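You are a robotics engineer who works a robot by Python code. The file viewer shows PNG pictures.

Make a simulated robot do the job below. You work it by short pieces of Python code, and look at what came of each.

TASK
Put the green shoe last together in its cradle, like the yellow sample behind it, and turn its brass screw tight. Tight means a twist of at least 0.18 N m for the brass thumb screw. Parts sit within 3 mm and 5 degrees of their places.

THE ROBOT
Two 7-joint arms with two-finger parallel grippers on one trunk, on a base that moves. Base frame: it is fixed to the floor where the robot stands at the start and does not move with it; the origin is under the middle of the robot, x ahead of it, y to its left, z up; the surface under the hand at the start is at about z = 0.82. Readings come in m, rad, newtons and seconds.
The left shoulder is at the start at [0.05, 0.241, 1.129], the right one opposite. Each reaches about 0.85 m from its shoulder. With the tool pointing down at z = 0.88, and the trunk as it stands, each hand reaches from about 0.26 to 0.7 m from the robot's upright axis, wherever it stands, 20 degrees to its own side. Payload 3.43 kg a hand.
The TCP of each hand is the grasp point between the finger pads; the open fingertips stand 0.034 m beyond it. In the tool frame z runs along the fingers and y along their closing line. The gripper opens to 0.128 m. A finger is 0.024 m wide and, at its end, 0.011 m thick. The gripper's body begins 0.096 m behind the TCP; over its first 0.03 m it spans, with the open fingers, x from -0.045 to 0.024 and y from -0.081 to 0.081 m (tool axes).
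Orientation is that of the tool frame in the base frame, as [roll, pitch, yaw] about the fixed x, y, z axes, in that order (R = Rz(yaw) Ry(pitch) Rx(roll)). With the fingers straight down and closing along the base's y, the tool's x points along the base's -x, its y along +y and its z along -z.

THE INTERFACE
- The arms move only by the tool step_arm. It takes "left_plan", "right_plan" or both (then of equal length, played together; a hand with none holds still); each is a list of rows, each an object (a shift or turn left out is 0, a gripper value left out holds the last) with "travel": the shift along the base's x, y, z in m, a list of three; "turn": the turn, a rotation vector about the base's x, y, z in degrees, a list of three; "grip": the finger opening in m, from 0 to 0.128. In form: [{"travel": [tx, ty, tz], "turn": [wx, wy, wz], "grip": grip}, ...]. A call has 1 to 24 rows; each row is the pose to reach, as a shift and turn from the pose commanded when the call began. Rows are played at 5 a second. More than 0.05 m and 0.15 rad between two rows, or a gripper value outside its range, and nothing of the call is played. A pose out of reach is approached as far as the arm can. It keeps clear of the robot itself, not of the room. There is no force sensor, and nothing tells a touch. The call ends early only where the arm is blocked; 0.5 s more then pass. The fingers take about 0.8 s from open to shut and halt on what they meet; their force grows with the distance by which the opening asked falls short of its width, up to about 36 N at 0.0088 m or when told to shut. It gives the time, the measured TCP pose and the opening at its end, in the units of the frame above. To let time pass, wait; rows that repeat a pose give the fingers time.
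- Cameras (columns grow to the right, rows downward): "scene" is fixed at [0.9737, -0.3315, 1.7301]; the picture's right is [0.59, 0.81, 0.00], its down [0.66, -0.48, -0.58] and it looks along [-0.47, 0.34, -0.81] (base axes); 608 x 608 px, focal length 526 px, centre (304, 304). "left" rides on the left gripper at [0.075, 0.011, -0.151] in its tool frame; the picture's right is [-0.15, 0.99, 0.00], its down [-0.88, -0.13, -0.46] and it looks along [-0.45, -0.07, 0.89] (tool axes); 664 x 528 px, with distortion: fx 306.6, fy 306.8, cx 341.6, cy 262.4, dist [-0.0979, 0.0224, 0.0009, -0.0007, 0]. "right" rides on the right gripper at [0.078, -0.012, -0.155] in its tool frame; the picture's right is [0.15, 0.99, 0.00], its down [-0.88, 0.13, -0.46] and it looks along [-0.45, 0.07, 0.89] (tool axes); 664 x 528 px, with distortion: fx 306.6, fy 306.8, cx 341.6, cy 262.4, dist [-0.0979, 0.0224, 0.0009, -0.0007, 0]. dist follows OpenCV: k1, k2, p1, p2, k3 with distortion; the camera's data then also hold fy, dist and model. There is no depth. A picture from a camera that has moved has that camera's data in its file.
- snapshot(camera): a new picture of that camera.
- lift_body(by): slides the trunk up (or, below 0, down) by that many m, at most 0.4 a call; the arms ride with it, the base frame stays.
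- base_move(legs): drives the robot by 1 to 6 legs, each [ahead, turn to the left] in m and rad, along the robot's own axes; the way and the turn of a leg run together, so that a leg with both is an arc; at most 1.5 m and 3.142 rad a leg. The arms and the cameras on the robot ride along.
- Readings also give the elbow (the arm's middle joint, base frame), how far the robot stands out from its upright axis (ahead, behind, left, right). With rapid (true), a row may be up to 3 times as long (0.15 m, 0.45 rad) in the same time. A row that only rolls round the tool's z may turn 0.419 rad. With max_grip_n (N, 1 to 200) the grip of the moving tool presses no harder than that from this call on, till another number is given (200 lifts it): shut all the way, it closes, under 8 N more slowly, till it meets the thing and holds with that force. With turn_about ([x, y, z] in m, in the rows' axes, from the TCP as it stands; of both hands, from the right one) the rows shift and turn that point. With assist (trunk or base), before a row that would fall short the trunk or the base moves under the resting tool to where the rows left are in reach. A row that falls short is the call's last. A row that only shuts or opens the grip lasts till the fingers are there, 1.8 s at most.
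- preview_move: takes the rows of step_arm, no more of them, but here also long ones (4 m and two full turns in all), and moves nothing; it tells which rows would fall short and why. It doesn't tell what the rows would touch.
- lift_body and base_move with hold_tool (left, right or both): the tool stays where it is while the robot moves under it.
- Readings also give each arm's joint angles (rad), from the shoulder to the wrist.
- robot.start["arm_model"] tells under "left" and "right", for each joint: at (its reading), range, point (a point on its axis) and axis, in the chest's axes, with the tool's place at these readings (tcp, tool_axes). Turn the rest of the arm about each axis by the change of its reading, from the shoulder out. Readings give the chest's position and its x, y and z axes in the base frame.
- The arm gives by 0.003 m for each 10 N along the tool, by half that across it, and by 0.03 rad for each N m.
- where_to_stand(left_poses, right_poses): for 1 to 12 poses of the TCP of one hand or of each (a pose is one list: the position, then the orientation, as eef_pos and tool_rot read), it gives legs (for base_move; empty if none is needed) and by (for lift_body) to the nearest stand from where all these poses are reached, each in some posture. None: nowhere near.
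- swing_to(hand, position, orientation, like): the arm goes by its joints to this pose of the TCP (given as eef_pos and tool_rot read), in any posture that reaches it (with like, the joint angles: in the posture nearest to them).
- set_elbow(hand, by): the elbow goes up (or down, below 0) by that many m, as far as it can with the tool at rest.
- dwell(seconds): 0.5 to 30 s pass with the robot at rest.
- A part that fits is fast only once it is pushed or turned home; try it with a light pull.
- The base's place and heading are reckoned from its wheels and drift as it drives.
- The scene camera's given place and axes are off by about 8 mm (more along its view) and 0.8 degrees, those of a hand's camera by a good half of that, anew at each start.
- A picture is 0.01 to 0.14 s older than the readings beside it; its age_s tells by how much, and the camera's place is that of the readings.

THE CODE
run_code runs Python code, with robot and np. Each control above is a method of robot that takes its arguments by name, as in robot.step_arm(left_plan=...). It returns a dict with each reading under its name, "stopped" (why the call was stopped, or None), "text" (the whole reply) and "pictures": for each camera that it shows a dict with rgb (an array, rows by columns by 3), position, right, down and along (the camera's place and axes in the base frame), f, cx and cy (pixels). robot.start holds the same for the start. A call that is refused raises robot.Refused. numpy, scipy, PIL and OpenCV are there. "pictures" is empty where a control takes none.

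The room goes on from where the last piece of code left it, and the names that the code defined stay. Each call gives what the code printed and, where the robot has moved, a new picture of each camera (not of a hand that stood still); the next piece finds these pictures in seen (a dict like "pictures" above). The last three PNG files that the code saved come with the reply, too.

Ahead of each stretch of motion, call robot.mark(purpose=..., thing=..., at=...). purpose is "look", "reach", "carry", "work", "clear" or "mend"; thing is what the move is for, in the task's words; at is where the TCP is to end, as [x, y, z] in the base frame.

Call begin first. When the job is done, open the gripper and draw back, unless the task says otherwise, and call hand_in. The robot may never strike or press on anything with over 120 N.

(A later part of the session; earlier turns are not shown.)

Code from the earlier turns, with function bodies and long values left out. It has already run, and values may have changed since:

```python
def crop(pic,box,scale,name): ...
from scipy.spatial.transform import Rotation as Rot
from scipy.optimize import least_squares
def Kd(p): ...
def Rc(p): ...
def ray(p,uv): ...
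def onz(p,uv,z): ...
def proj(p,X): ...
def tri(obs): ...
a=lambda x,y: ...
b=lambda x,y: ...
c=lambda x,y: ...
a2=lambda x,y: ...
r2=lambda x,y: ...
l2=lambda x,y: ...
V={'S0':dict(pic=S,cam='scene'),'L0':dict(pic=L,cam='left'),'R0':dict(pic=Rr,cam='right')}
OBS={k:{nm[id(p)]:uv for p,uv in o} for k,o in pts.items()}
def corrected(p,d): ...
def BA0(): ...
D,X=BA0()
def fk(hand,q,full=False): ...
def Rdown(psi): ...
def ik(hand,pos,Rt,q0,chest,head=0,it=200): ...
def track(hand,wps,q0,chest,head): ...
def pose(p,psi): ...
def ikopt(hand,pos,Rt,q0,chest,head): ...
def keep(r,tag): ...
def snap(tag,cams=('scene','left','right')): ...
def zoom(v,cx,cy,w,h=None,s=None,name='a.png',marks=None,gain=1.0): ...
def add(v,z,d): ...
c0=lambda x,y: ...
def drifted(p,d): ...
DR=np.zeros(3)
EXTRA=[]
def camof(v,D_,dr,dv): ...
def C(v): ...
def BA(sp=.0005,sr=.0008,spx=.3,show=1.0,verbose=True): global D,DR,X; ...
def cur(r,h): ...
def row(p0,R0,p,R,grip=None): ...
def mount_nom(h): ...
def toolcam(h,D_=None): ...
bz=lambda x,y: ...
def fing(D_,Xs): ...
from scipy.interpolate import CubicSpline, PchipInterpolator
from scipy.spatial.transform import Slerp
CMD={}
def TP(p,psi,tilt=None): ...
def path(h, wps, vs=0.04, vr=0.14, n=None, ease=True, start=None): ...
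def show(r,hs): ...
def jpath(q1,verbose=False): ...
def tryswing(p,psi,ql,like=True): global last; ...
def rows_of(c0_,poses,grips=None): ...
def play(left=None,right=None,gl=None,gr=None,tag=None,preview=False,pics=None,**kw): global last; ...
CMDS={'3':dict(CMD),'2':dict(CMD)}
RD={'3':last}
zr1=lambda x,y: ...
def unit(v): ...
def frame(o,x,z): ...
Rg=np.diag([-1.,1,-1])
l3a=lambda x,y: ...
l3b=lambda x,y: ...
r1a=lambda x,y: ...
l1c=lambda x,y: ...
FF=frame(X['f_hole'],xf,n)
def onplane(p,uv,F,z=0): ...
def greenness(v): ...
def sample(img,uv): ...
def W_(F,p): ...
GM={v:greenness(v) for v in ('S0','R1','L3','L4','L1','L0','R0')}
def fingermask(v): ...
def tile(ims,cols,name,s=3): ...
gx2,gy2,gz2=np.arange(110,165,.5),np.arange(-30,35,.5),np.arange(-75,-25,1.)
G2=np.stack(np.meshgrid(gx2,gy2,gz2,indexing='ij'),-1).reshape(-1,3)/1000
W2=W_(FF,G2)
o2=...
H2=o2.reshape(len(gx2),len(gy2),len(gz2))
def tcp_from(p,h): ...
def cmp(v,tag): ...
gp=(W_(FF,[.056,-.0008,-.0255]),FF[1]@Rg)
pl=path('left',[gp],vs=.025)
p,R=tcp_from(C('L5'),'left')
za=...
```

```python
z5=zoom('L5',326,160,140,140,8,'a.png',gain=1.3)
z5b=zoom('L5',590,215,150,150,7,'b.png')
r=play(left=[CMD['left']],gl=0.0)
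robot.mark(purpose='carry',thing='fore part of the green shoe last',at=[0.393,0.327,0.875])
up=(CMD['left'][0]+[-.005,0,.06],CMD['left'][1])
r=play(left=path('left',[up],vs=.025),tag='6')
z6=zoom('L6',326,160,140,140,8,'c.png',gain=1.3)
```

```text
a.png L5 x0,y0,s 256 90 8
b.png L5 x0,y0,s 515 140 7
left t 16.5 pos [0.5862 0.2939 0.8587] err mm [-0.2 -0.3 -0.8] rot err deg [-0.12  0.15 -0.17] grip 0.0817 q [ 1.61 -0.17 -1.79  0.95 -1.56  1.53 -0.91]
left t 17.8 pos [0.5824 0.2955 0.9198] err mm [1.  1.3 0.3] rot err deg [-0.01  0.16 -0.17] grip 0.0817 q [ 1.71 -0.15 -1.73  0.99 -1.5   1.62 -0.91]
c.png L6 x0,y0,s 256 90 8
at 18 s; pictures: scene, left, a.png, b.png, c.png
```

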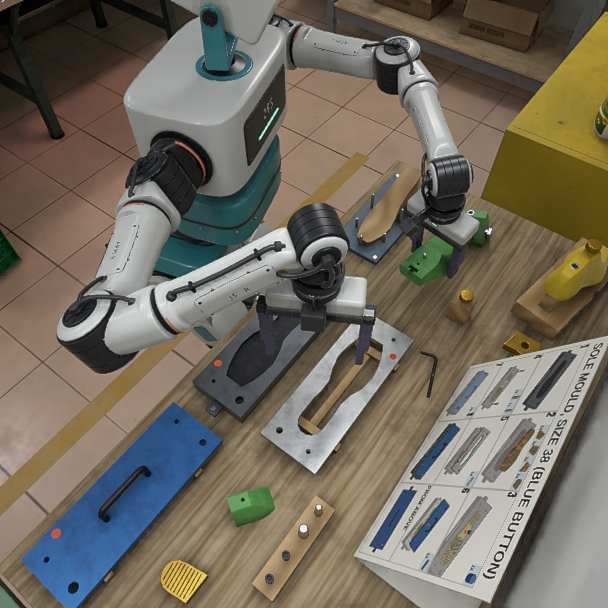

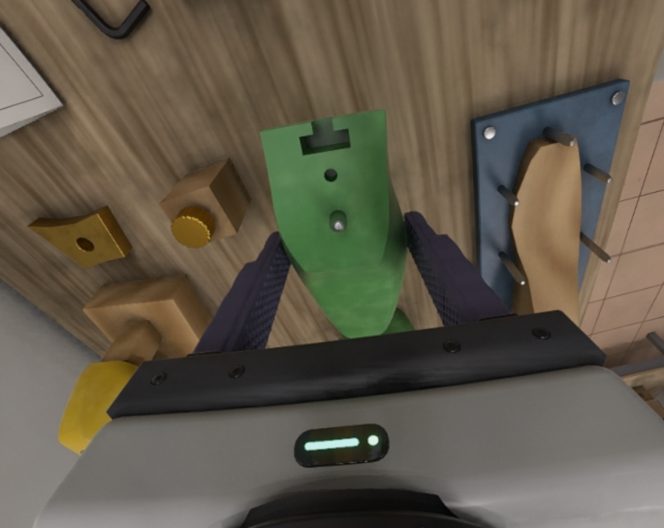

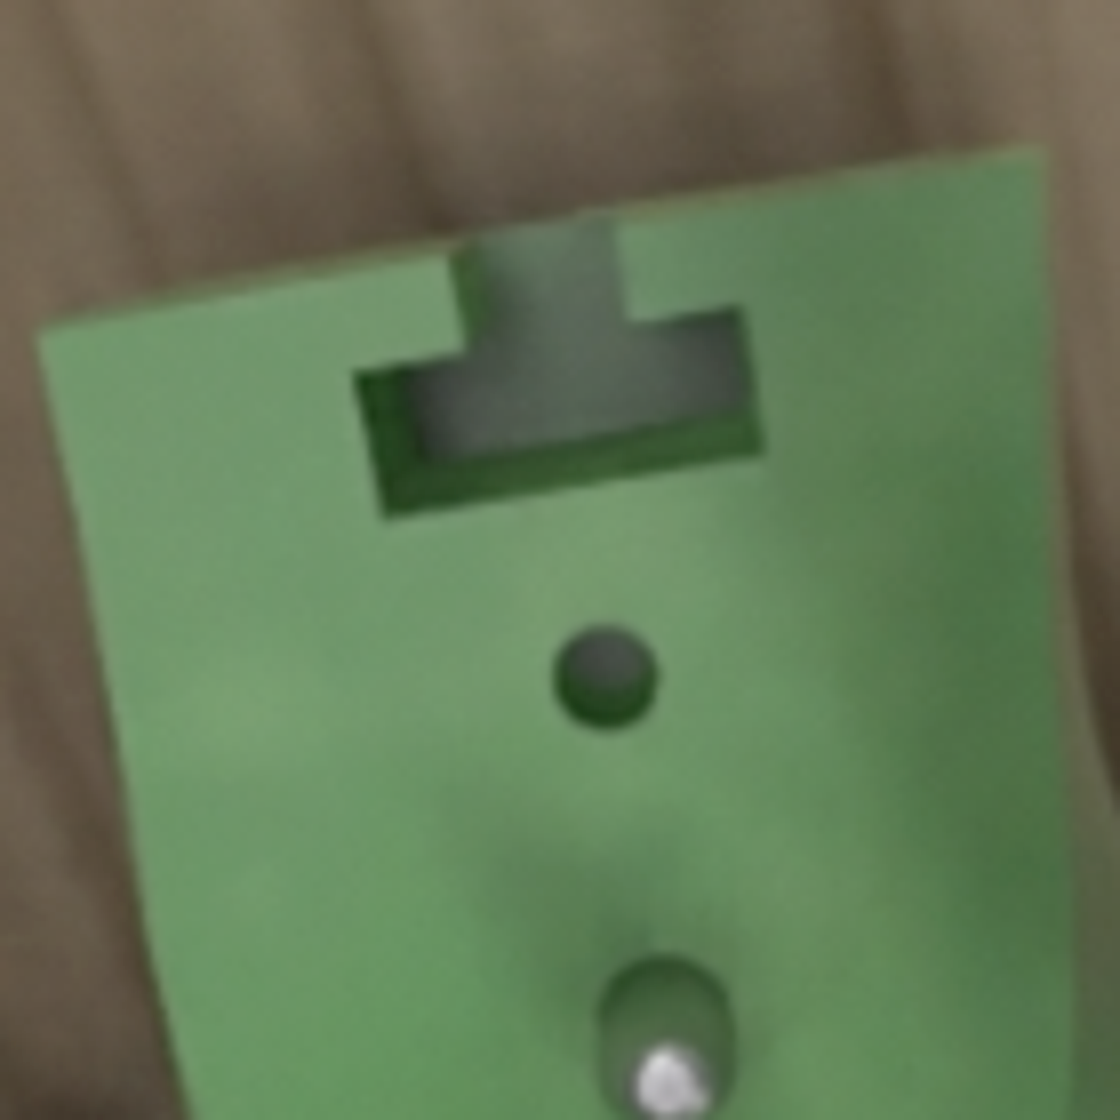

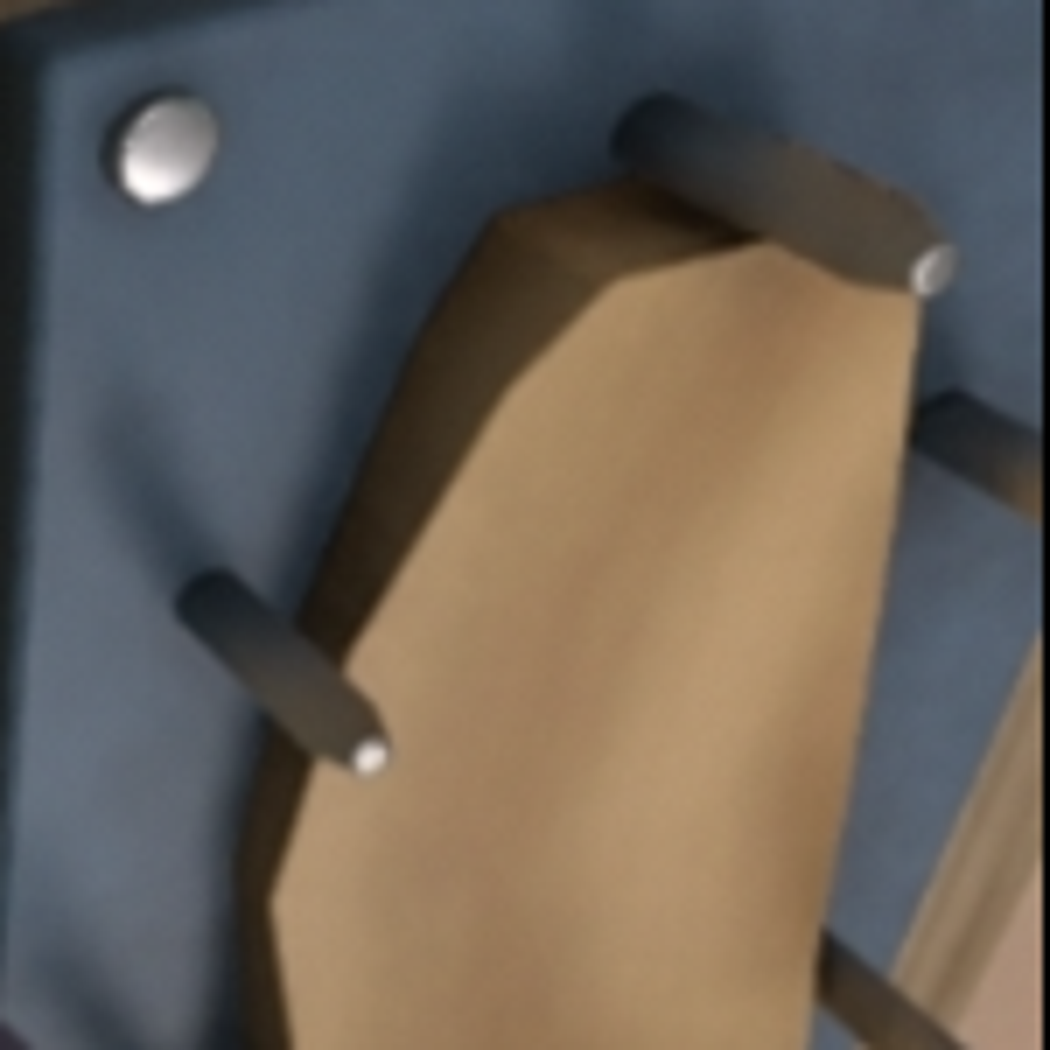

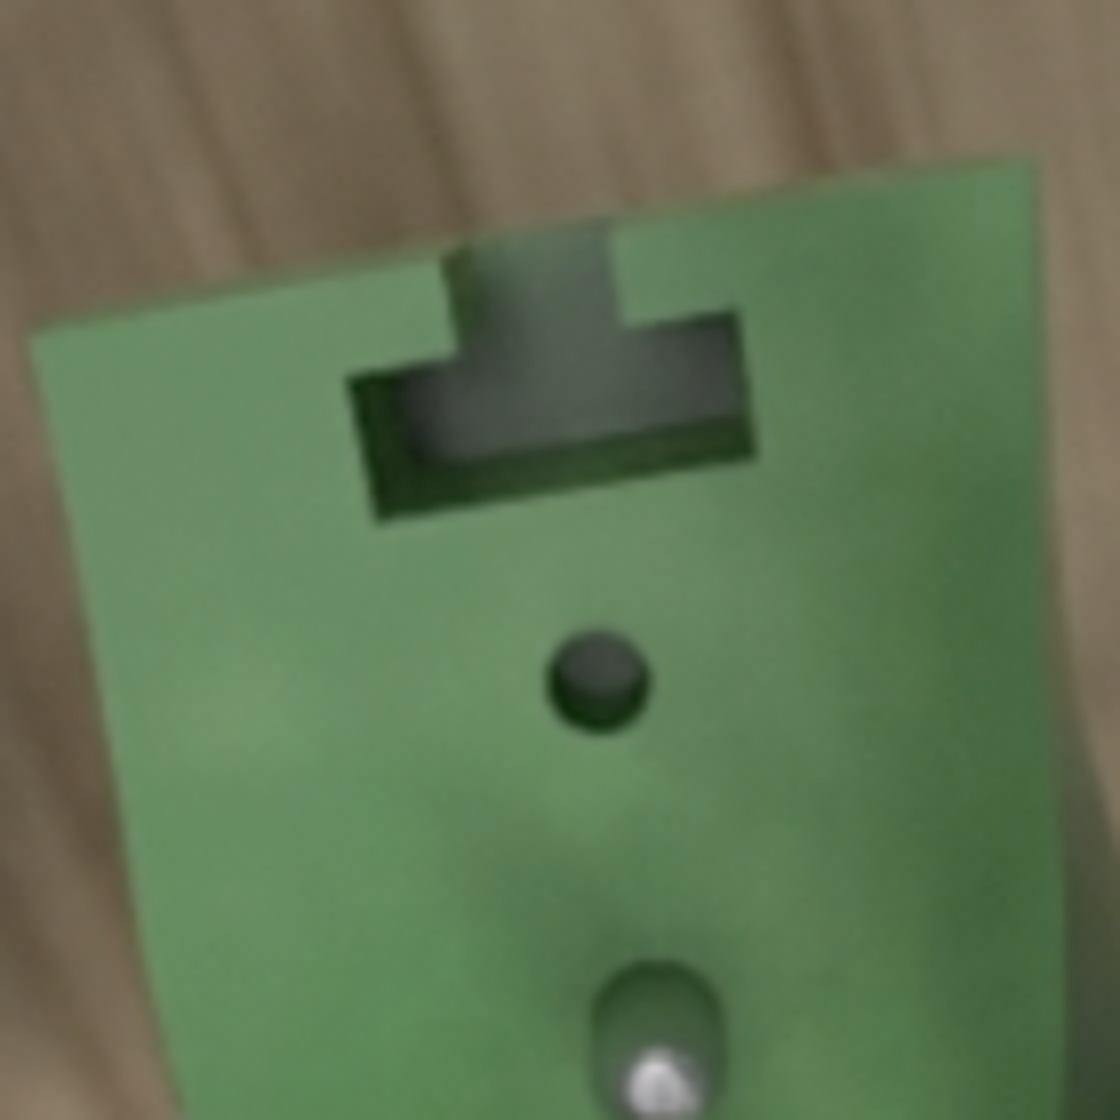

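```python
add('L5',z5,dict(f_hole=(606,677),f_pin=(669,1082),f_cL=(1047,152),f_cR=(38,334),t_fR=(384,522),t_fL=(767,454),t_rR=(351,372),t_rL=(744,304),t_nR=(447,255),t_mR=(466,353),t_mL=(629,323)))
add('L5',z5b,dict(bolt_far_toe=(166,150),pin_toe=(934,269),pin_f1=(370,757),bed_tF=(619,280),bed_f2=(272,905)))
z6b=zoom('L6',550,185,180,230,5,'a.png')
BA()
Pn=np.array([X[k] for k in ('f_cL','f_cR','f_sL','f_sR','f_hole','t_fR','t_fL','t_rR','t_rL')]); n=np.linalg.svd(Pn-Pn.mean(0))[2][2]; n*=np.sign(n[2]); print('normal',n,np.degrees(np.arccos(n[2])))
xf=unit(X['f_pin']-X['f_hole']-n*((X['f_pin']-X['f_hole'])@n))+2*unit(np.cross(X['f_cL']-X['f_cR'],n))+unit(np.cross(X['t_fL']-X['t_fR']+X['t_rL']-X['t_rR'],n))
FF=frame(X['f_hole'],xf,n)
for k in OBS:
    if k[:2] in('f_','t_') and k in X: print(k,(FF[1].T@(X[k]-FF[0])*1000).round(2))
for z in (-.015,-.02,-.025,-.03): print(z,(onplane(C('L5'),z5(437,462),FF,z)*1000).round(1),(onplane(C('L5'),z5(600,432),FF,z)*1000).round(1))
```

```text
a.png L6 x0,y0,s 460 70 5
L0 16 rms 0.26 dv [0.   0.09 0.11] [-0.026 -0.027 -0.017] []
L1 21 rms 0.28 dv [-0.11 -0.24 -0.47] [ 0.023 -0.021  0.023] [('f_cL', array([-0.3, -1.3]))]
L3 32 rms 0.24 dv [-0.12 -0.16  0.01] [-0.01  -0.015  0.017] []
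L4 21 rms 0.21 dv [-0.26 -0.47  0.22] [ 0.024  0.04  -0.053] []
L5 16 rms 0.17 dv [-0.4   0.56  0.03] [-0.01  -0.005  0.025] []
R0 18 rms 0.17 dv [ 0.08 -0.14  0.  ] [-0.015 -0.008 -0.013] []
R1 31 rms 0.29 dv [-0.04  0.03 -0.81] [ 0.013 -0.009  0.023] [('f_cL', array([-0.5, -1.2]))]
R2 11 rms 0.08 dv [ 0.25 -0.72  0.3 ] [0.02  0.021 0.009] []
S0 33 rms 0.17 dv [ 0. -0. -0.] [ 0. -0. -0.] []
scene [-2.37  2.41 -6.17] [-0.723  0.582  0.474] sd [2.4 2.2 1.8] [0.11 0.12 0.1 ]
left [ -2.46  -0.45 -12.63] [-0.332 -0.152  0.545] sd [0.4 0.4 0.5] [0.07 0.06 0.07]
right [ 1.41 -0.61  5.75] [-0.148 -0.268  0.018] sd [0.4 0.4 0.6] [0.09 0.08 0.06]
drift [ 0.      0.0034 -0.0101]
normal [ 0.0315 -0.1808  0.983 ] 10.575358276305868
f_hole [0. 0. 0.]
f_pin [19.99  0.11  9.99]
f_cL [-22.34  26.52  -0.74]
f_sL [46.18 17.55 -0.02]
f_sR [ 46.3  -20.21  -0.36]
f_cR [-22.42 -25.95  -0.46]
t_fR [-10.16  -9.97   0.41]
t_fL [-10.14  10.36   0.28]
t_rR [-17.71 -10.21  -0.07]
t_rL [-17.62  10.35   0.14]
t_nR [-22.58  -3.79   3.71]
t_mR [-17.83  -3.87   3.01]
t_mL [-17.74   4.46   0.76]
-0.015 [-10.9  -8.4 -15. ] [-11.    1.3 -15. ]
-0.02 [-10.4  -8.9 -20. ] [-10.5   1.1 -20. ]
-0.025 [ -9.9  -9.5 -25. ] [-10.    0.8 -25. ]
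-0.03 [ -9.4 -10.  -30. ] [ -9.4   0.6 -30. ]
at 18 s; pictures: a.png
```

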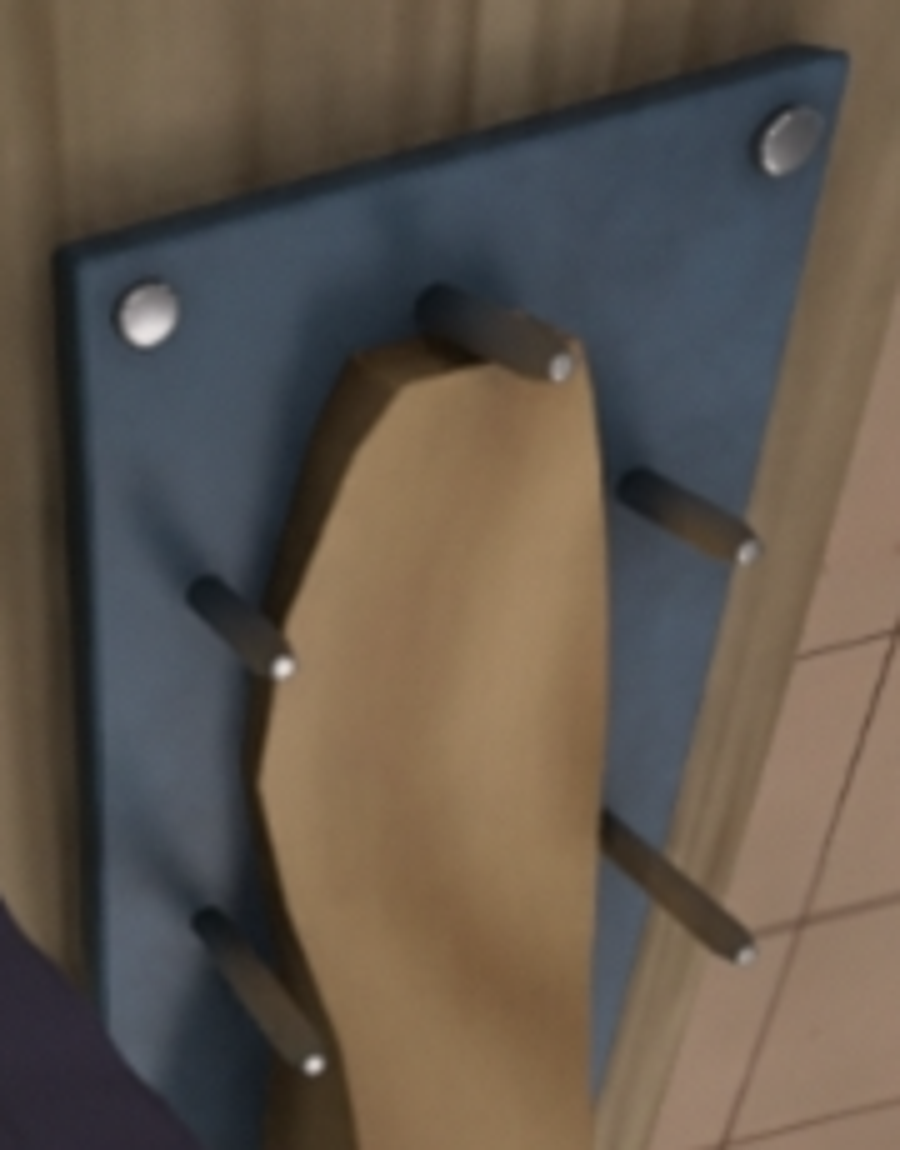

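```python
add('L6',z6b,dict(bolt_far_toe=(147,315),bolt_near_toe=(791,141),pin_toe=(561,366),pin_n1=(748,552),pin_f1=(282,666),pin_n2=(747,954),pin_f2=(314,1064),bed_tF=(400,386),bed_f2=(258,783)))
BA(verbose=False)
FM={'f_hole':(0,0,0),'f_pin':(20,0,10),'f_cL':(-22.4,26.4,0),'f_cR':(-22.4,-26.1,0),'f_sL':(46.2,17.6,0),'f_sR':(46.3,-20.2,0),'t_fR':(-10.15,-10.2,0),'t_fL':(-10.15,10.2,0),'t_rR':(-17.7,-10.2,0),'t_rL':(-17.7,10.2,0),'t_nR':(-22.4,-4.2,0),'t_nL':(-22.4,4.2,0),'t_mR':(-17.7,-4.2,0),'t_mL':(-17.7,4.2,0)}
FM={k:np.array(v)/1000. for k,v in FM.items()}
def mul(A,B): return (A[0]+A[1]@B[0],A[1]@B[1])
def inv(A): return (-A[1].T@A[0],A[1].T)
def dpose(F,x): return (F[0]+F[1]@x[:3],F[1]@Rot.from_rotvec(x[3:]).as_matrix())
def desc(F): return f"{(F[0]*1000).round(2)} rot {np.degrees(Rot.from_matrix(F[1]).as_rotvec()).round(2)}"
def fitpose(M,obs,F0,sig=(.005,.005,.005,.05,.05,.05),spx=.3,verbose=True):
    # obs: list of (cam,{name:uv})
    def res(x):
        F=dpose(F0,x); return np.r_[x/np.array(sig),np.concatenate([((proj(c_,W_(F,[M[k] for k in o]))-np.array(list(o.values())))/spx).ravel() for c_,o in obs])]
    s=least_squares(res,np.zeros(6),x_scale=.001,loss='soft_l1',f_scale=2.5)
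    sd=np.sqrt(np.diag(np.linalg.inv(s.jac.T@s.jac)))
    if verbose: print('fit d',(s.x[:3]*1000).round(2),np.degrees(s.x[3:]).round(2),'sd',(sd[:3]*1000).round(2),np.degrees(sd[3:]).round(2),'rms px',(np.sqrt(np.mean(s.fun[6:]**2))*spx).round(2))
    return dpose(F0,s.x)
def picks(z,d): return {k:z(*v) for k,v in d.items()}
FF=fitpose(FM,[(C(v),{k:OBS[k][v] for k in FM if v in OBS.get(k,{})}) for v in ('S0','R1','L1','L3','L4','L5')],FF)
print(FF)
inh5=mul(inv(tcp_from(C('L5'),'left')),FF); print(desc(inh5))
o6=picks(z6,dict(f_hole=(598,682),f_pin=(661,1086),f_cL=(1039,159),f_cR=(30,338),t_fR=(376,526),t_fL=(759,459),t_rR=(344,377),t_rL=(737,309),t_nR=(440,260),t_mR=(458,358),t_mL=(621,328)))
inh=fitpose(FM,[(toolcam('left'),o6)],inh5,sig=(.002,.002,.001,.01,.01,.02))
def cradle():
    ax=unit(X['bolt_near_toe']+X['bolt_far_toe']-X['bolt_near_heel']-X['bolt_far_heel'])
    oc=(X['bolt_near_toe']+X['bolt_far_toe'])/2; oc[2]=.82
    return frame(oc,ax,np.array([0,0,1.]))
CF=cradle(); print(CF[0],np.degrees(np.arctan2(CF[1][1,0],CF[1][0,0])))
for k in X:
    if k[:3] in('bol','pin','bed'): print(k,(CF[1].T@(X[k]-CF[0])*1000).round(1))
def fore_tcp(dz,dx=0,dy=0): return mul(mul(CF,(np.array([-.1543+dx,.0002+dy,.081+dz]),np.eye(3))),inv(inh))
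tg=fore_tcp(.042); print(tg[0])
wp=[TP((.545,.30,.945),305),TP((.47,.315,.95),385),tg]
pl=path('left',wp); print(len(pl)); play(left=pl,preview=True)
```

```text
scene [-2.33  2.7  -6.18] [-0.708  0.583  0.465] sd [2.3 2.2 1.8] [0.11 0.12 0.09]
left [ -2.49  -0.4  -12.64] [-0.322 -0.143  0.55 ] sd [0.3 0.4 0.5] [0.07 0.06 0.06]
right [ 1.34 -0.62  5.77] [-0.149 -0.249  0.018] sd [0.4 0.4 0.6] [0.09 0.08 0.06]
drift [ 0.      0.0034 -0.0101]
fit d [ 0.03  0.08 -0.14] [-0.1  -0.07 -0.1 ] sd [0.03 0.03 0.1 ] [0.33 0.23 0.08] rms px 0.31
(array([0.5936, 0.2348, 0.8739]), array([[-0.1349, -0.9904,  0.03  ],
       [ 0.9735, -0.1381, -0.1822],
       [ 0.1846,  0.0046,  0.9828]]))
[ 55.67   0.94 -26.69] rot [  -0.21 -179.73   -0.48]
fit d [ 0.19 -0.43  0.11] [ 0.06 -0.08  0.03] sd [0.05 0.05 0.3 ] [0.47 0.54 0.14] rms px 0.18
[0.4205 0.2324 0.82  ] -74.1939198188916
bolt_near_toe [ -0.1 -50.   11. ]
bolt_far_toe [ 0.1 50.  11. ]
bolt_near_heel [-261.5  -50.    11.8]
bolt_far_heel [-262.3   50.    10.1]
pin_toe [-11.6   2.9  39.8]
pin_n1 [-53.7 -36.2  36.1]
pin_n2 [-127.5  -41.8   52. ]
pin_f1 [-52.   39.8  35.8]
pin_f2 [-126.3   37.8   51.9]
bed_tF [-15.9  16.6  24.3]
bed_f2 [-90.7  32.3  15.3]
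bed_tN [-16.3 -10.7  24.7]
bed_n2 [-90.4 -33.1  15.6]
bed_n3 [-117.2  -32.9   23. ]
bed_hN [-236.9  -20.9   66.8]
bed_hN2 [-242.6  -13.1   76.3]
bed_hF2 [-251.    15.    62.5]
[0.3933 0.3273 0.9164]
26
every row is in reach
at 18 s; pictures: scene
```

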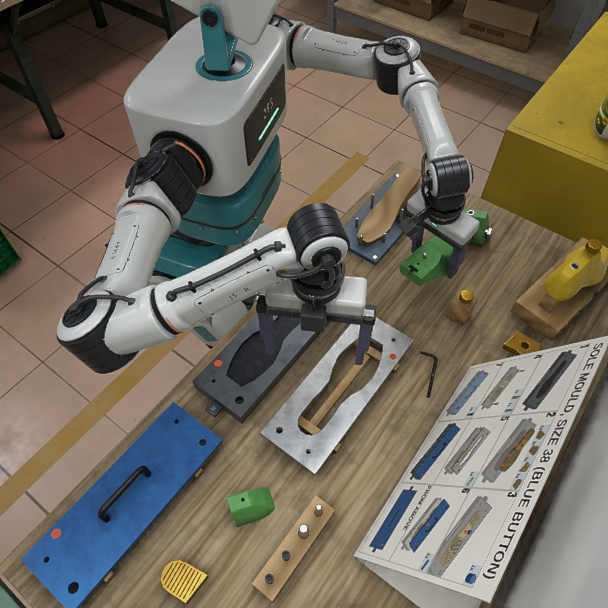

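```python
def path(h,wps,vs=.04,vr=.14,n=None,ease=(.45,.85,.7,.3),start=None):
    W=[start or CMD[h]]+list(wps)
    d=[max(np.linalg.norm(b_[0]-a_[0])/vs,Rot.from_matrix(b_[1]@a_[1].T).magnitude()/vr,1e-3) for a_,b_ in zip(W[:-1],W[1:])]
    t=np.r_[0,np.cumsum(d)]; Pp=PchipInterpolator(t,np.array([w[0] for w in W])); sl=Slerp(t,Rot.from_matrix([w[1] for w in W]))
    N=n or int(np.ceil(t[-1]))+(2 if ease and t[-1]>2 else 0)
    while True:
        w=np.ones(N)
        if ease and N>=4: w[0],w[1],w[-2],w[-1]=ease
        ts=np.minimum(np.cumsum(w)/w.sum()*t[-1],t[-1]); out=[(Pp(u),sl(u).as_matrix()) for u in ts]
        o=[W[0]]+out
        if all(np.linalg.norm(b_[0]-a_[0])<.049 and Rot.from_matrix(b_[1]@a_[1].T).magnitude()<.149 for a_,b_ in zip(o[:-1],o[1:])): return out
        N+=1
tg=fore_tcp(.042)
wp=[TP((.545,.30,.945),305),TP((.465,.315,.952),385),TP((.402,.326,.94),445),tg]
pl=path('left',wp,n=24,ease=(.7,1,1,.6)); print(len(pl))
r=play(left=pl,tag='7'); cmp('L7','7')
z7=zoom('L7',326,160,140,140,8,'a.png',gain=1.3,marks=[(np.array(list(o6.values())),(255,0,0))])
z7b=zoom('L7',330,170,340,340,3,'b.png',marks=[(proj(C('L7'),[X[k] for k in X if k[:3] in('bol','pin')]),(255,0,0))])
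```

```text
24
left t 23.1 pos [0.3926 0.328  0.9154] err mm [-0.7  0.7 -1. ] rot err deg [-0.25  0.34 -0.05] grip 0.0817 q [ 1.93  0.51 -1.89  2.   -1.33  1.32  2.66]
L7 pic [ 0.9  0.4 -1.1] [-0.13  0.28  0.03]
L7 BA [ 0.9  0.4 -1.1] [-0.13  0.28  0.03]
L7 read [-0.7  0.7 -1. ] [-0.25  0.34 -0.05]
a.png L7 x0,y0,s 256 90 8
b.png L7 x0,y0,s 160 0 3
at 23 s; pictures: scene, left, a.png, b.png
```

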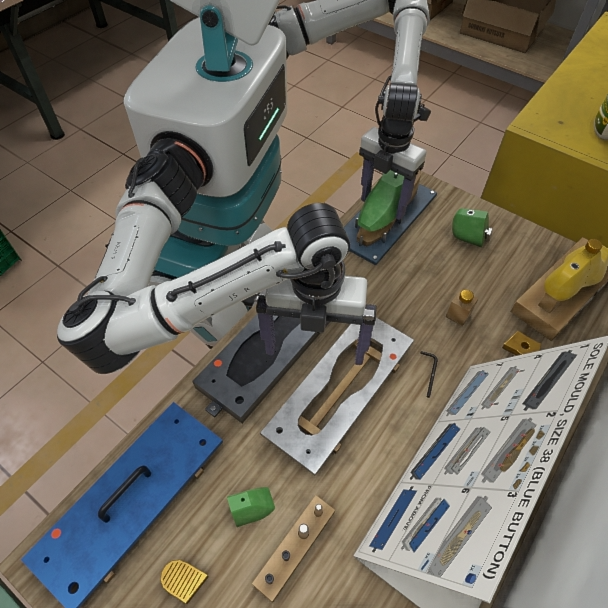

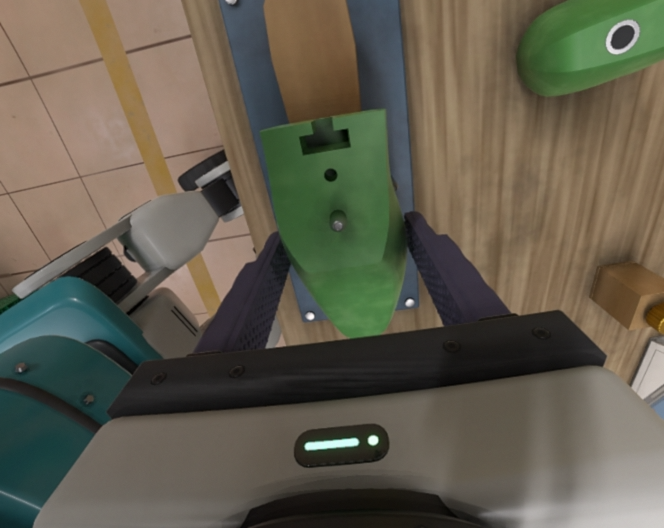

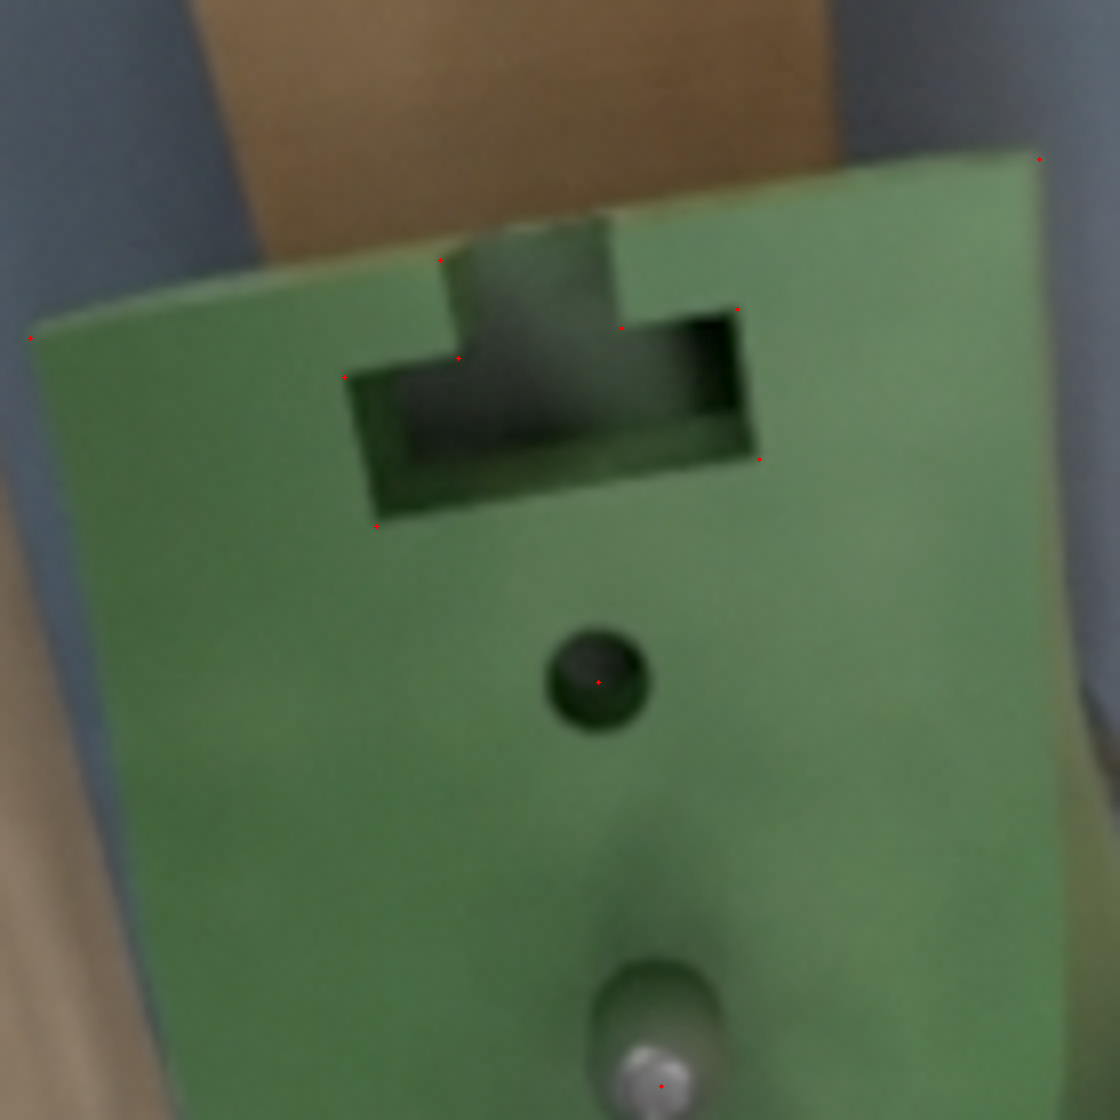

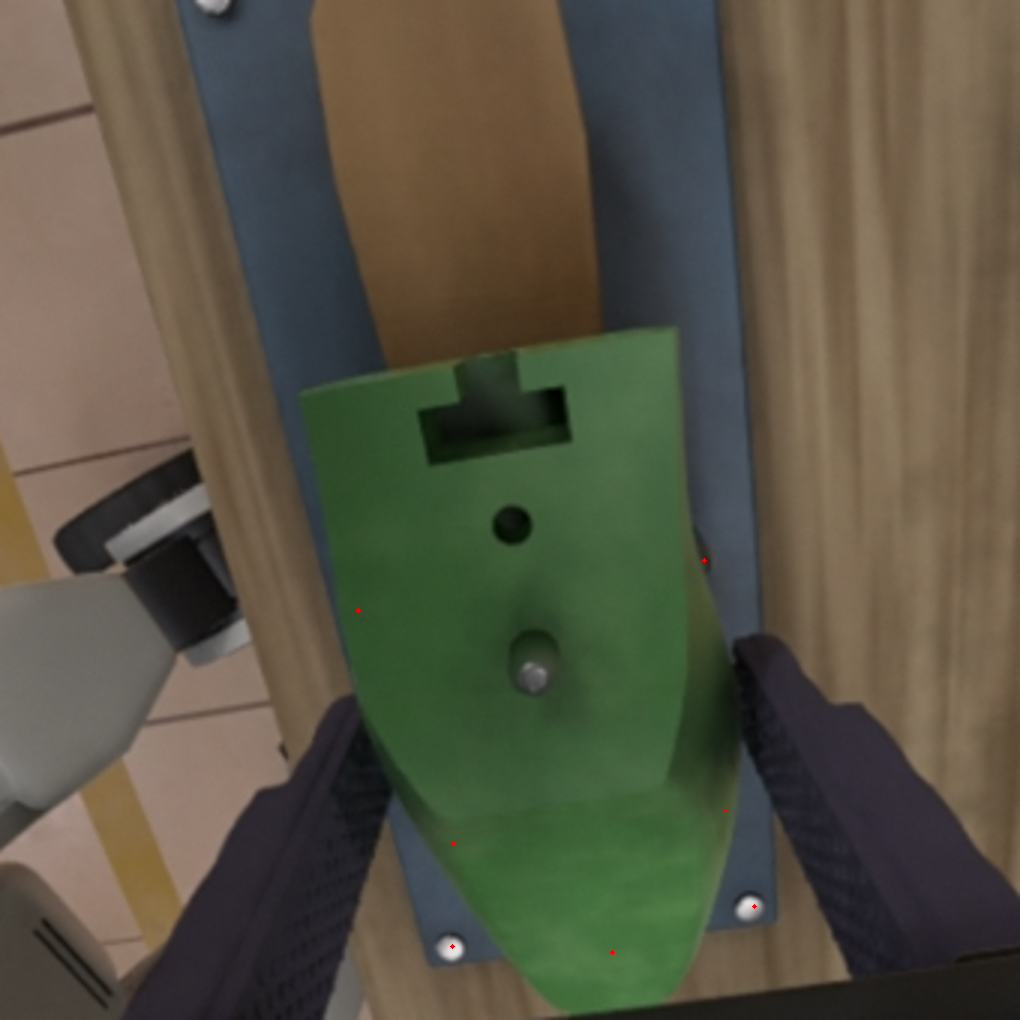

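```python
za=zoom('L7',360,310,140,50,8,'a.png')
zb=zoom('L7',590,55,148,110,7,'b.png')
zc=zoom('L7',245,15,60,40,14,'c.png',marks=[(proj(C('L7'),[X[k] for k in X if k[:3] in('bol','pin')]),(255,0,0))])
print(proj(C('L7'),[X['bolt_near_heel'],X['thimble']]))
```

```text
a.png L7 x0,y0,s 290 285 8
b.png L7 x0,y0,s 516 0 7
c.png L7 x0,y0,s 215 -5 14
[[229.9388  -6.5992]
 [625.2276  34.1838]]
at 23 s; pictures: a.png, b.png, c.png
```

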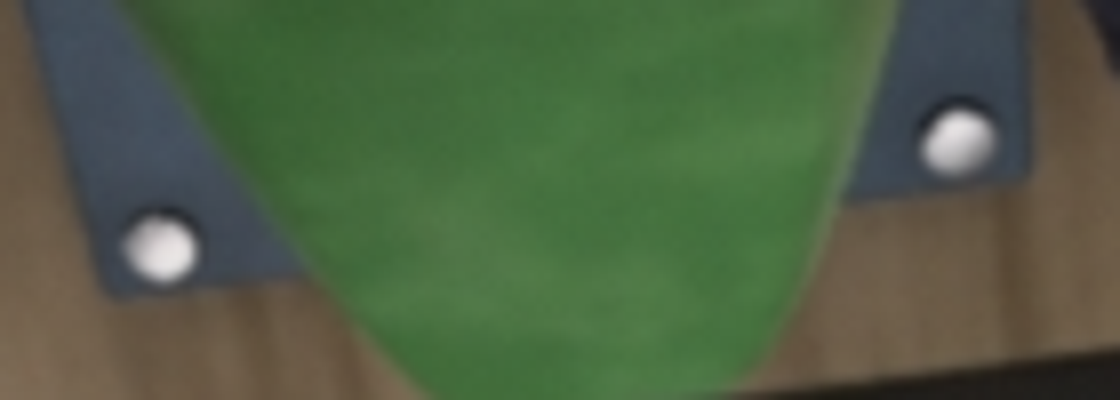

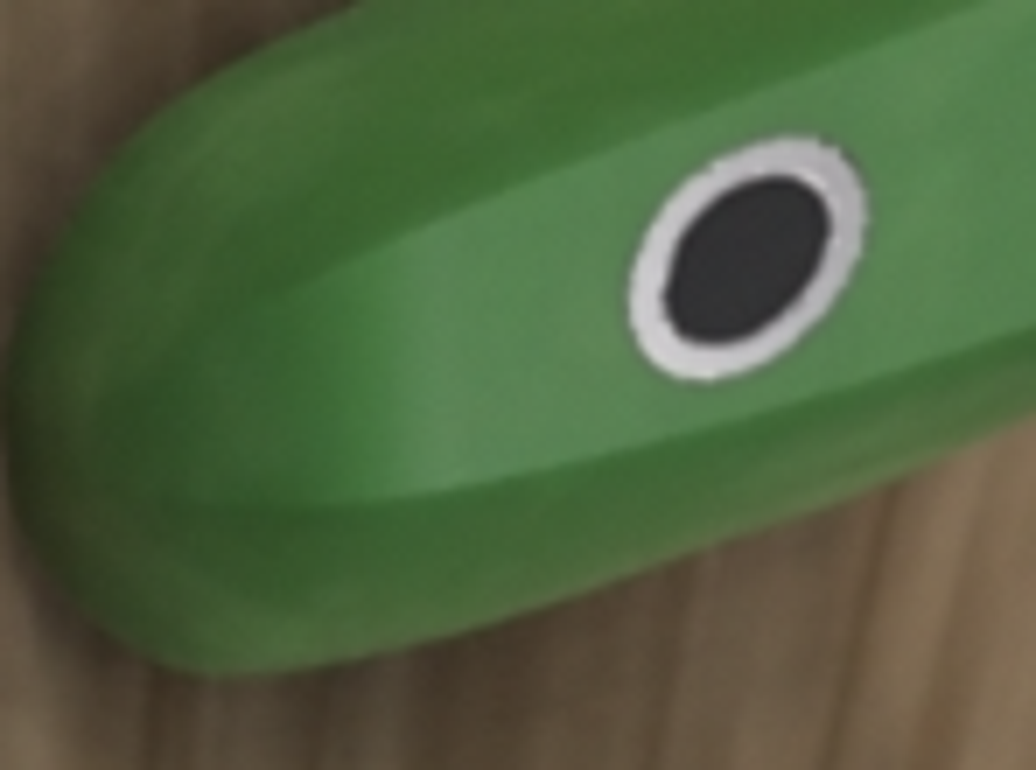

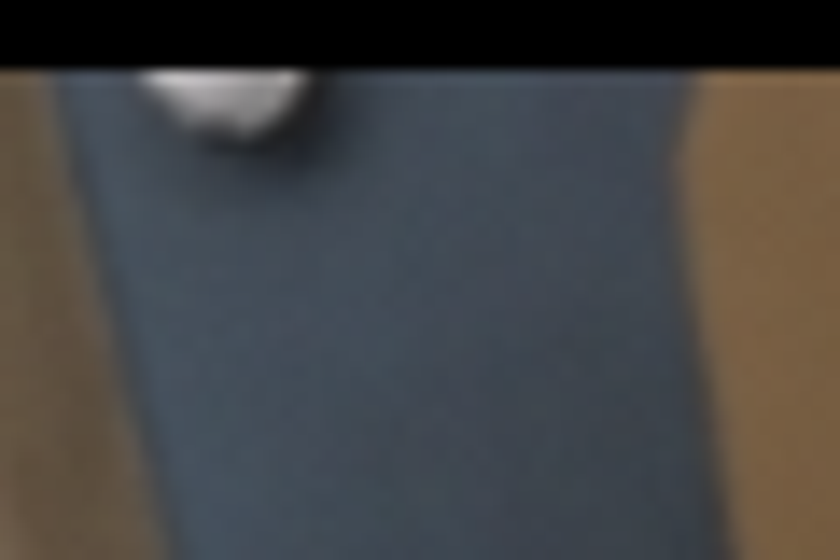

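```python
add('L7',za,dict(bolt_near_toe=(162,248),bolt_far_toe=(958,142)))
add('L7',zb,dict(thimble=(748,260)))
OBS['bolt_near_heel']['L7']=(230.3,-3.0)
def rect(D_,Xs):
    a_,b_,c_,d_=[Xs[k] for k in ('bolt_near_toe','bolt_far_toe','bolt_near_heel','bolt_far_heel')]
    return np.r_[(a_-b_-c_+d_),a_[2]-b_[2],a_[2]-c_[2],(a_-b_)@unit(a_-c_)]/.0002
EXTRA[:]=[fing,rect]
for k in ('bed_hN','bed_hN2','bed_hF2','t_nR','t_mR','t_mL'): OBS.pop(k); X.pop(k)
BA()
CF=cradle(); print(CF[0],np.degrees(np.arctan2(CF[1][1,0],CF[1][0,0])))
for k in X:
    if k[:3] in('bol','pin','bed'): print(k,(CF[1].T@(X[k]-CF[0])*1000).round(1))
inh=fitpose(FM,[(toolcam('left'),o6)],inh,sig=(.002,.002,.001,.005,.005,.02))
cmp('L7','7')
now=mul(inv(CF),mul(tcp_from(C('L7'),'left'),inh)); print(desc(now)); print('toe',W_(now,[.1383,.003,-.055])*1000,'ball',W_(now,[.058,0,-.06])*1000)
```

```text
L0 16 rms 0.33 dv [-0.02  0.14  0.17] [-0.033 -0.024 -0.021] [('bolt_far_heel', array([-1.2,  1.2]))]
L1 21 rms 0.28 dv [-0.26 -0.37 -0.36] [ 0.023 -0.028  0.022] [('f_cL', array([-0.3, -1.2]))]
L3 29 rms 0.23 dv [-0.14 -0.26  0.14] [-0.011 -0.004  0.031] []
L4 18 rms 0.21 dv [-0.16 -0.51  0.37] [ 0.024  0.043 -0.061] []
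L5 13 rms 0.22 dv [-0.39  0.49  0.15] [-0.006 -0.005  0.017] []
L6 9 rms 0.2 dv [ 0.08 -0.01 -0.19] [ 0.005 -0.002  0.013] []
L7 4 rms 0.23 dv [ 0.38 -0.26 -0.68] [ 0.015  0.004 -0.009] []
R0 18 rms 0.18 dv [ 0.11 -0.17 -0.08] [-0.013  0.004 -0.003] []
R1 28 rms 0.29 dv [-0.02 -0.27 -0.87] [ 0.024 -0.019  0.012] [('f_cL', array([-0.5, -1.2]))]
R2 11 rms 0.08 dv [ 0.18 -0.48  0.29] [0.011 0.018 0.008] []
S0 33 rms 0.17 dv [ 0.  0. -0.] [-0. -0.  0.] []
scene [-2.09  1.46 -6.42] [-0.762  0.567  0.449] sd [2.3 2.  1.7] [0.1  0.12 0.09]
left [ -2.34  -0.4  -13.1 ] [-0.292 -0.162  0.51 ] sd [0.3 0.3 0.5] [0.06 0.06 0.06]
right [ 1.45 -0.71  5.51] [-0.173 -0.275 -0.027] sd [0.4 0.4 0.5] [0.09 0.07 0.06]
drift [ 0.0001  0.0029 -0.01  ]
[0.4203 0.232  0.82  ] -74.18125136218305
bolt_near_toe [ -0.  -49.9  11. ]
bolt_far_toe [ 0.  49.9 11. ]
bolt_near_heel [-261.5  -49.9   11. ]
bolt_far_heel [-261.6   49.9   10.9]
pin_toe [-11.6   3.   40. ]
pin_n1 [-53.7 -36.2  36.1]
pin_n2 [-127.5  -41.8   52.1]
pin_f1 [-52.   39.9  35.9]
pin_f2 [-126.3   37.8   51.9]
bed_tF [-15.9  16.7  24.4]
bed_f2 [-90.7  32.4  15.4]
bed_tN [-16.3 -10.6  24.8]
bed_n2 [-90.4 -33.1  15.6]
bed_n3 [-117.3  -32.9   22.4]
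fit d [-0.26  0.12  0.39] [ 0.01 -0.01  0.03] sd [0.05 0.05 0.29] [0.27 0.28 0.13] rms px 0.18
L7 pic [ 0.9  0.4 -1.1] [-0.13  0.28  0.03]
L7 BA [ 1.2  1.  -0.7] [-0.12  0.28  0.04]
L7 read [-0.7  0.7 -1. ] [-0.25  0.34 -0.05]
[-155.61    2.24  122.66] rot [-0.3  -0.05  0.06]
toe [-17.2699   5.1037  67.7666] ball [-97.5622   1.9893  62.7136]
at 23 s; pictures: none, as the robot has not moved
```

```python
def correct(h,actual,desired,rot=1.0):
    # new command so that the measured tool pose 'actual' becomes 'desired'
    dR=Rot.from_matrix(desired[1]@actual[1].T).as_rotvec()*rot
    return (CMD[h][0]+desired[0]-actual[0],Rot.from_rotvec(dR).as_matrix()@CMD[h][1])
act=tcp_from(C('L7'),'left')
t1=correct('left',act,fore_tcp(.036,0,.0002)); t2=correct('left',act,fore_tcp(.018,0,.0002))
r=play(left=path('left',[t1,t2],vs=.008),tag='8'); cmp('L8','8')
now=mul(inv(CF),mul(tcp_from(C('L8'),'left'),inh)); print(desc(now))
za=zoom('L8',360,320,160,60,7,'a.png')
zb=zoom('L8',330,170,340,340,3,'b.png',marks=[(proj(C('L8'),[X[k] for k in X if k[:3] in('bol','pin')]),(255,0,0)),(np.array(list(o6.values())),(0,0,255))])
```

```text
left t 24.6 pos [0.3932 0.3245 0.8918] err mm [ 1.3 -1.1 -0.9] rot err deg [-0.06  0.34  0.07] grip 0.0817 q [ 1.89  0.5  -1.92  2.02 -1.4   1.28  2.69]
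L8 pic [ 1.4 -0.5 -0.9] [0.2  0.19 0.05]
L8 BA [ 1.4 -0.5 -0.9] [0.2  0.19 0.05]
L8 read [ 1.3 -1.1 -0.9] [-0.06  0.34  0.07]
[-152.67    0.1    99.09] rot [0.18 0.29 0.  ]
a.png L8 x0,y0,s 280 290 7
b.png L8 x0,y0,s 160 0 3
at 25 s; pictures: scene, left, a.png, b.png
```

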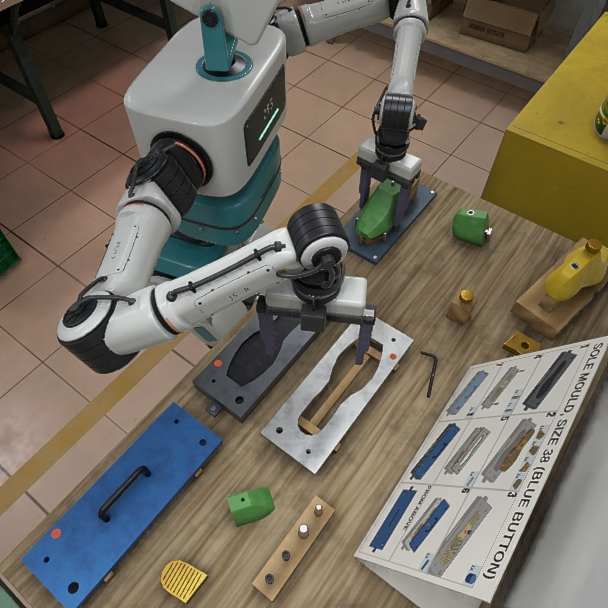

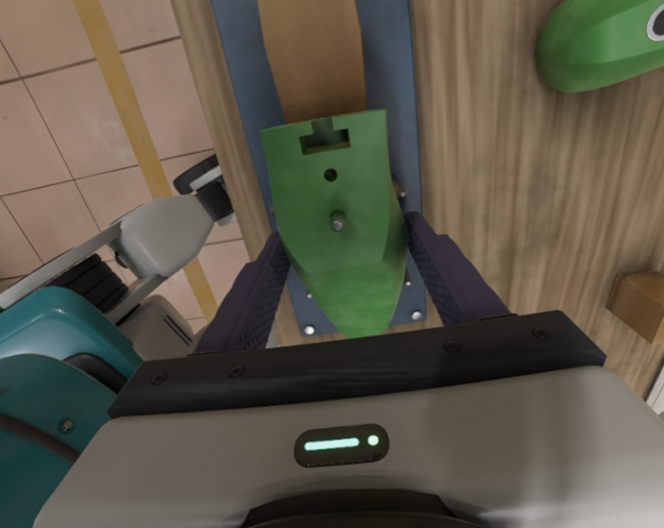

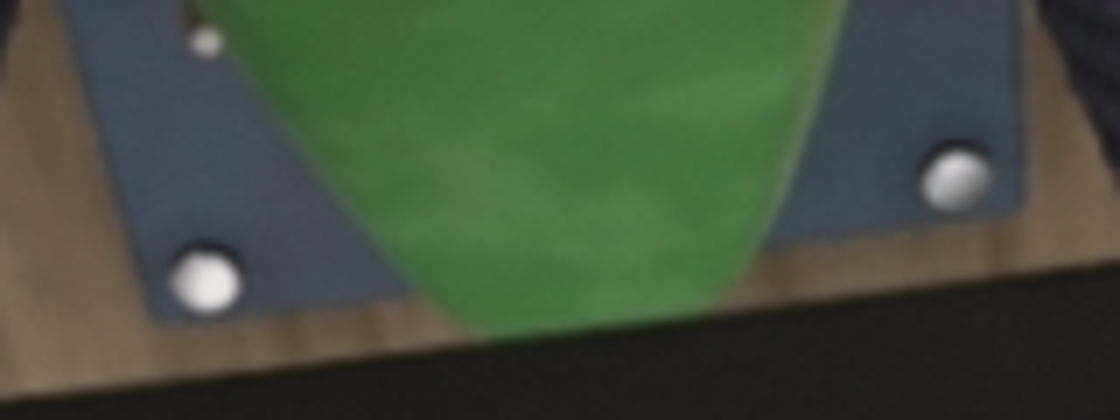

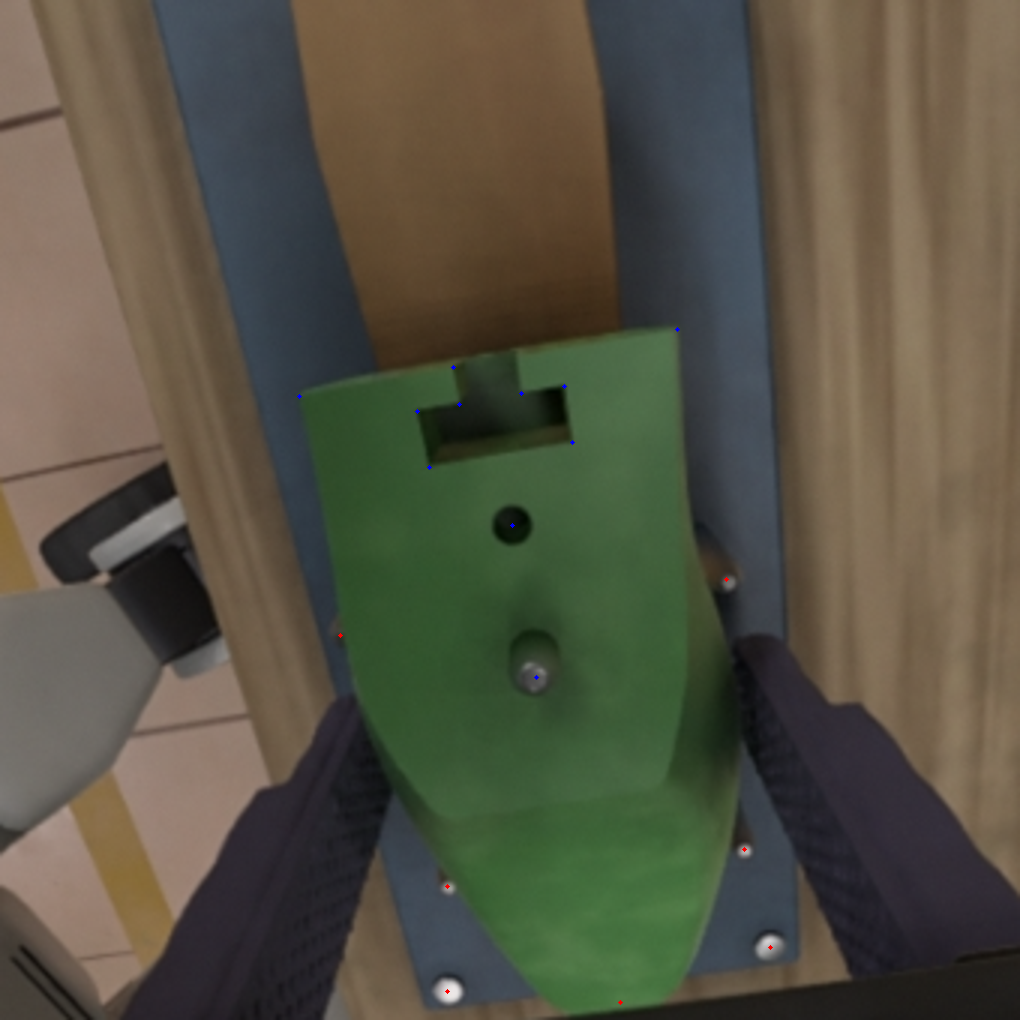

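```python
zb=zoom('L8',340,240,170,150,7,'b.png',gain=1.4)
```

```text
b.png L8 x0,y0,s 255 165 7
at 25 s; pictures: b.png
```

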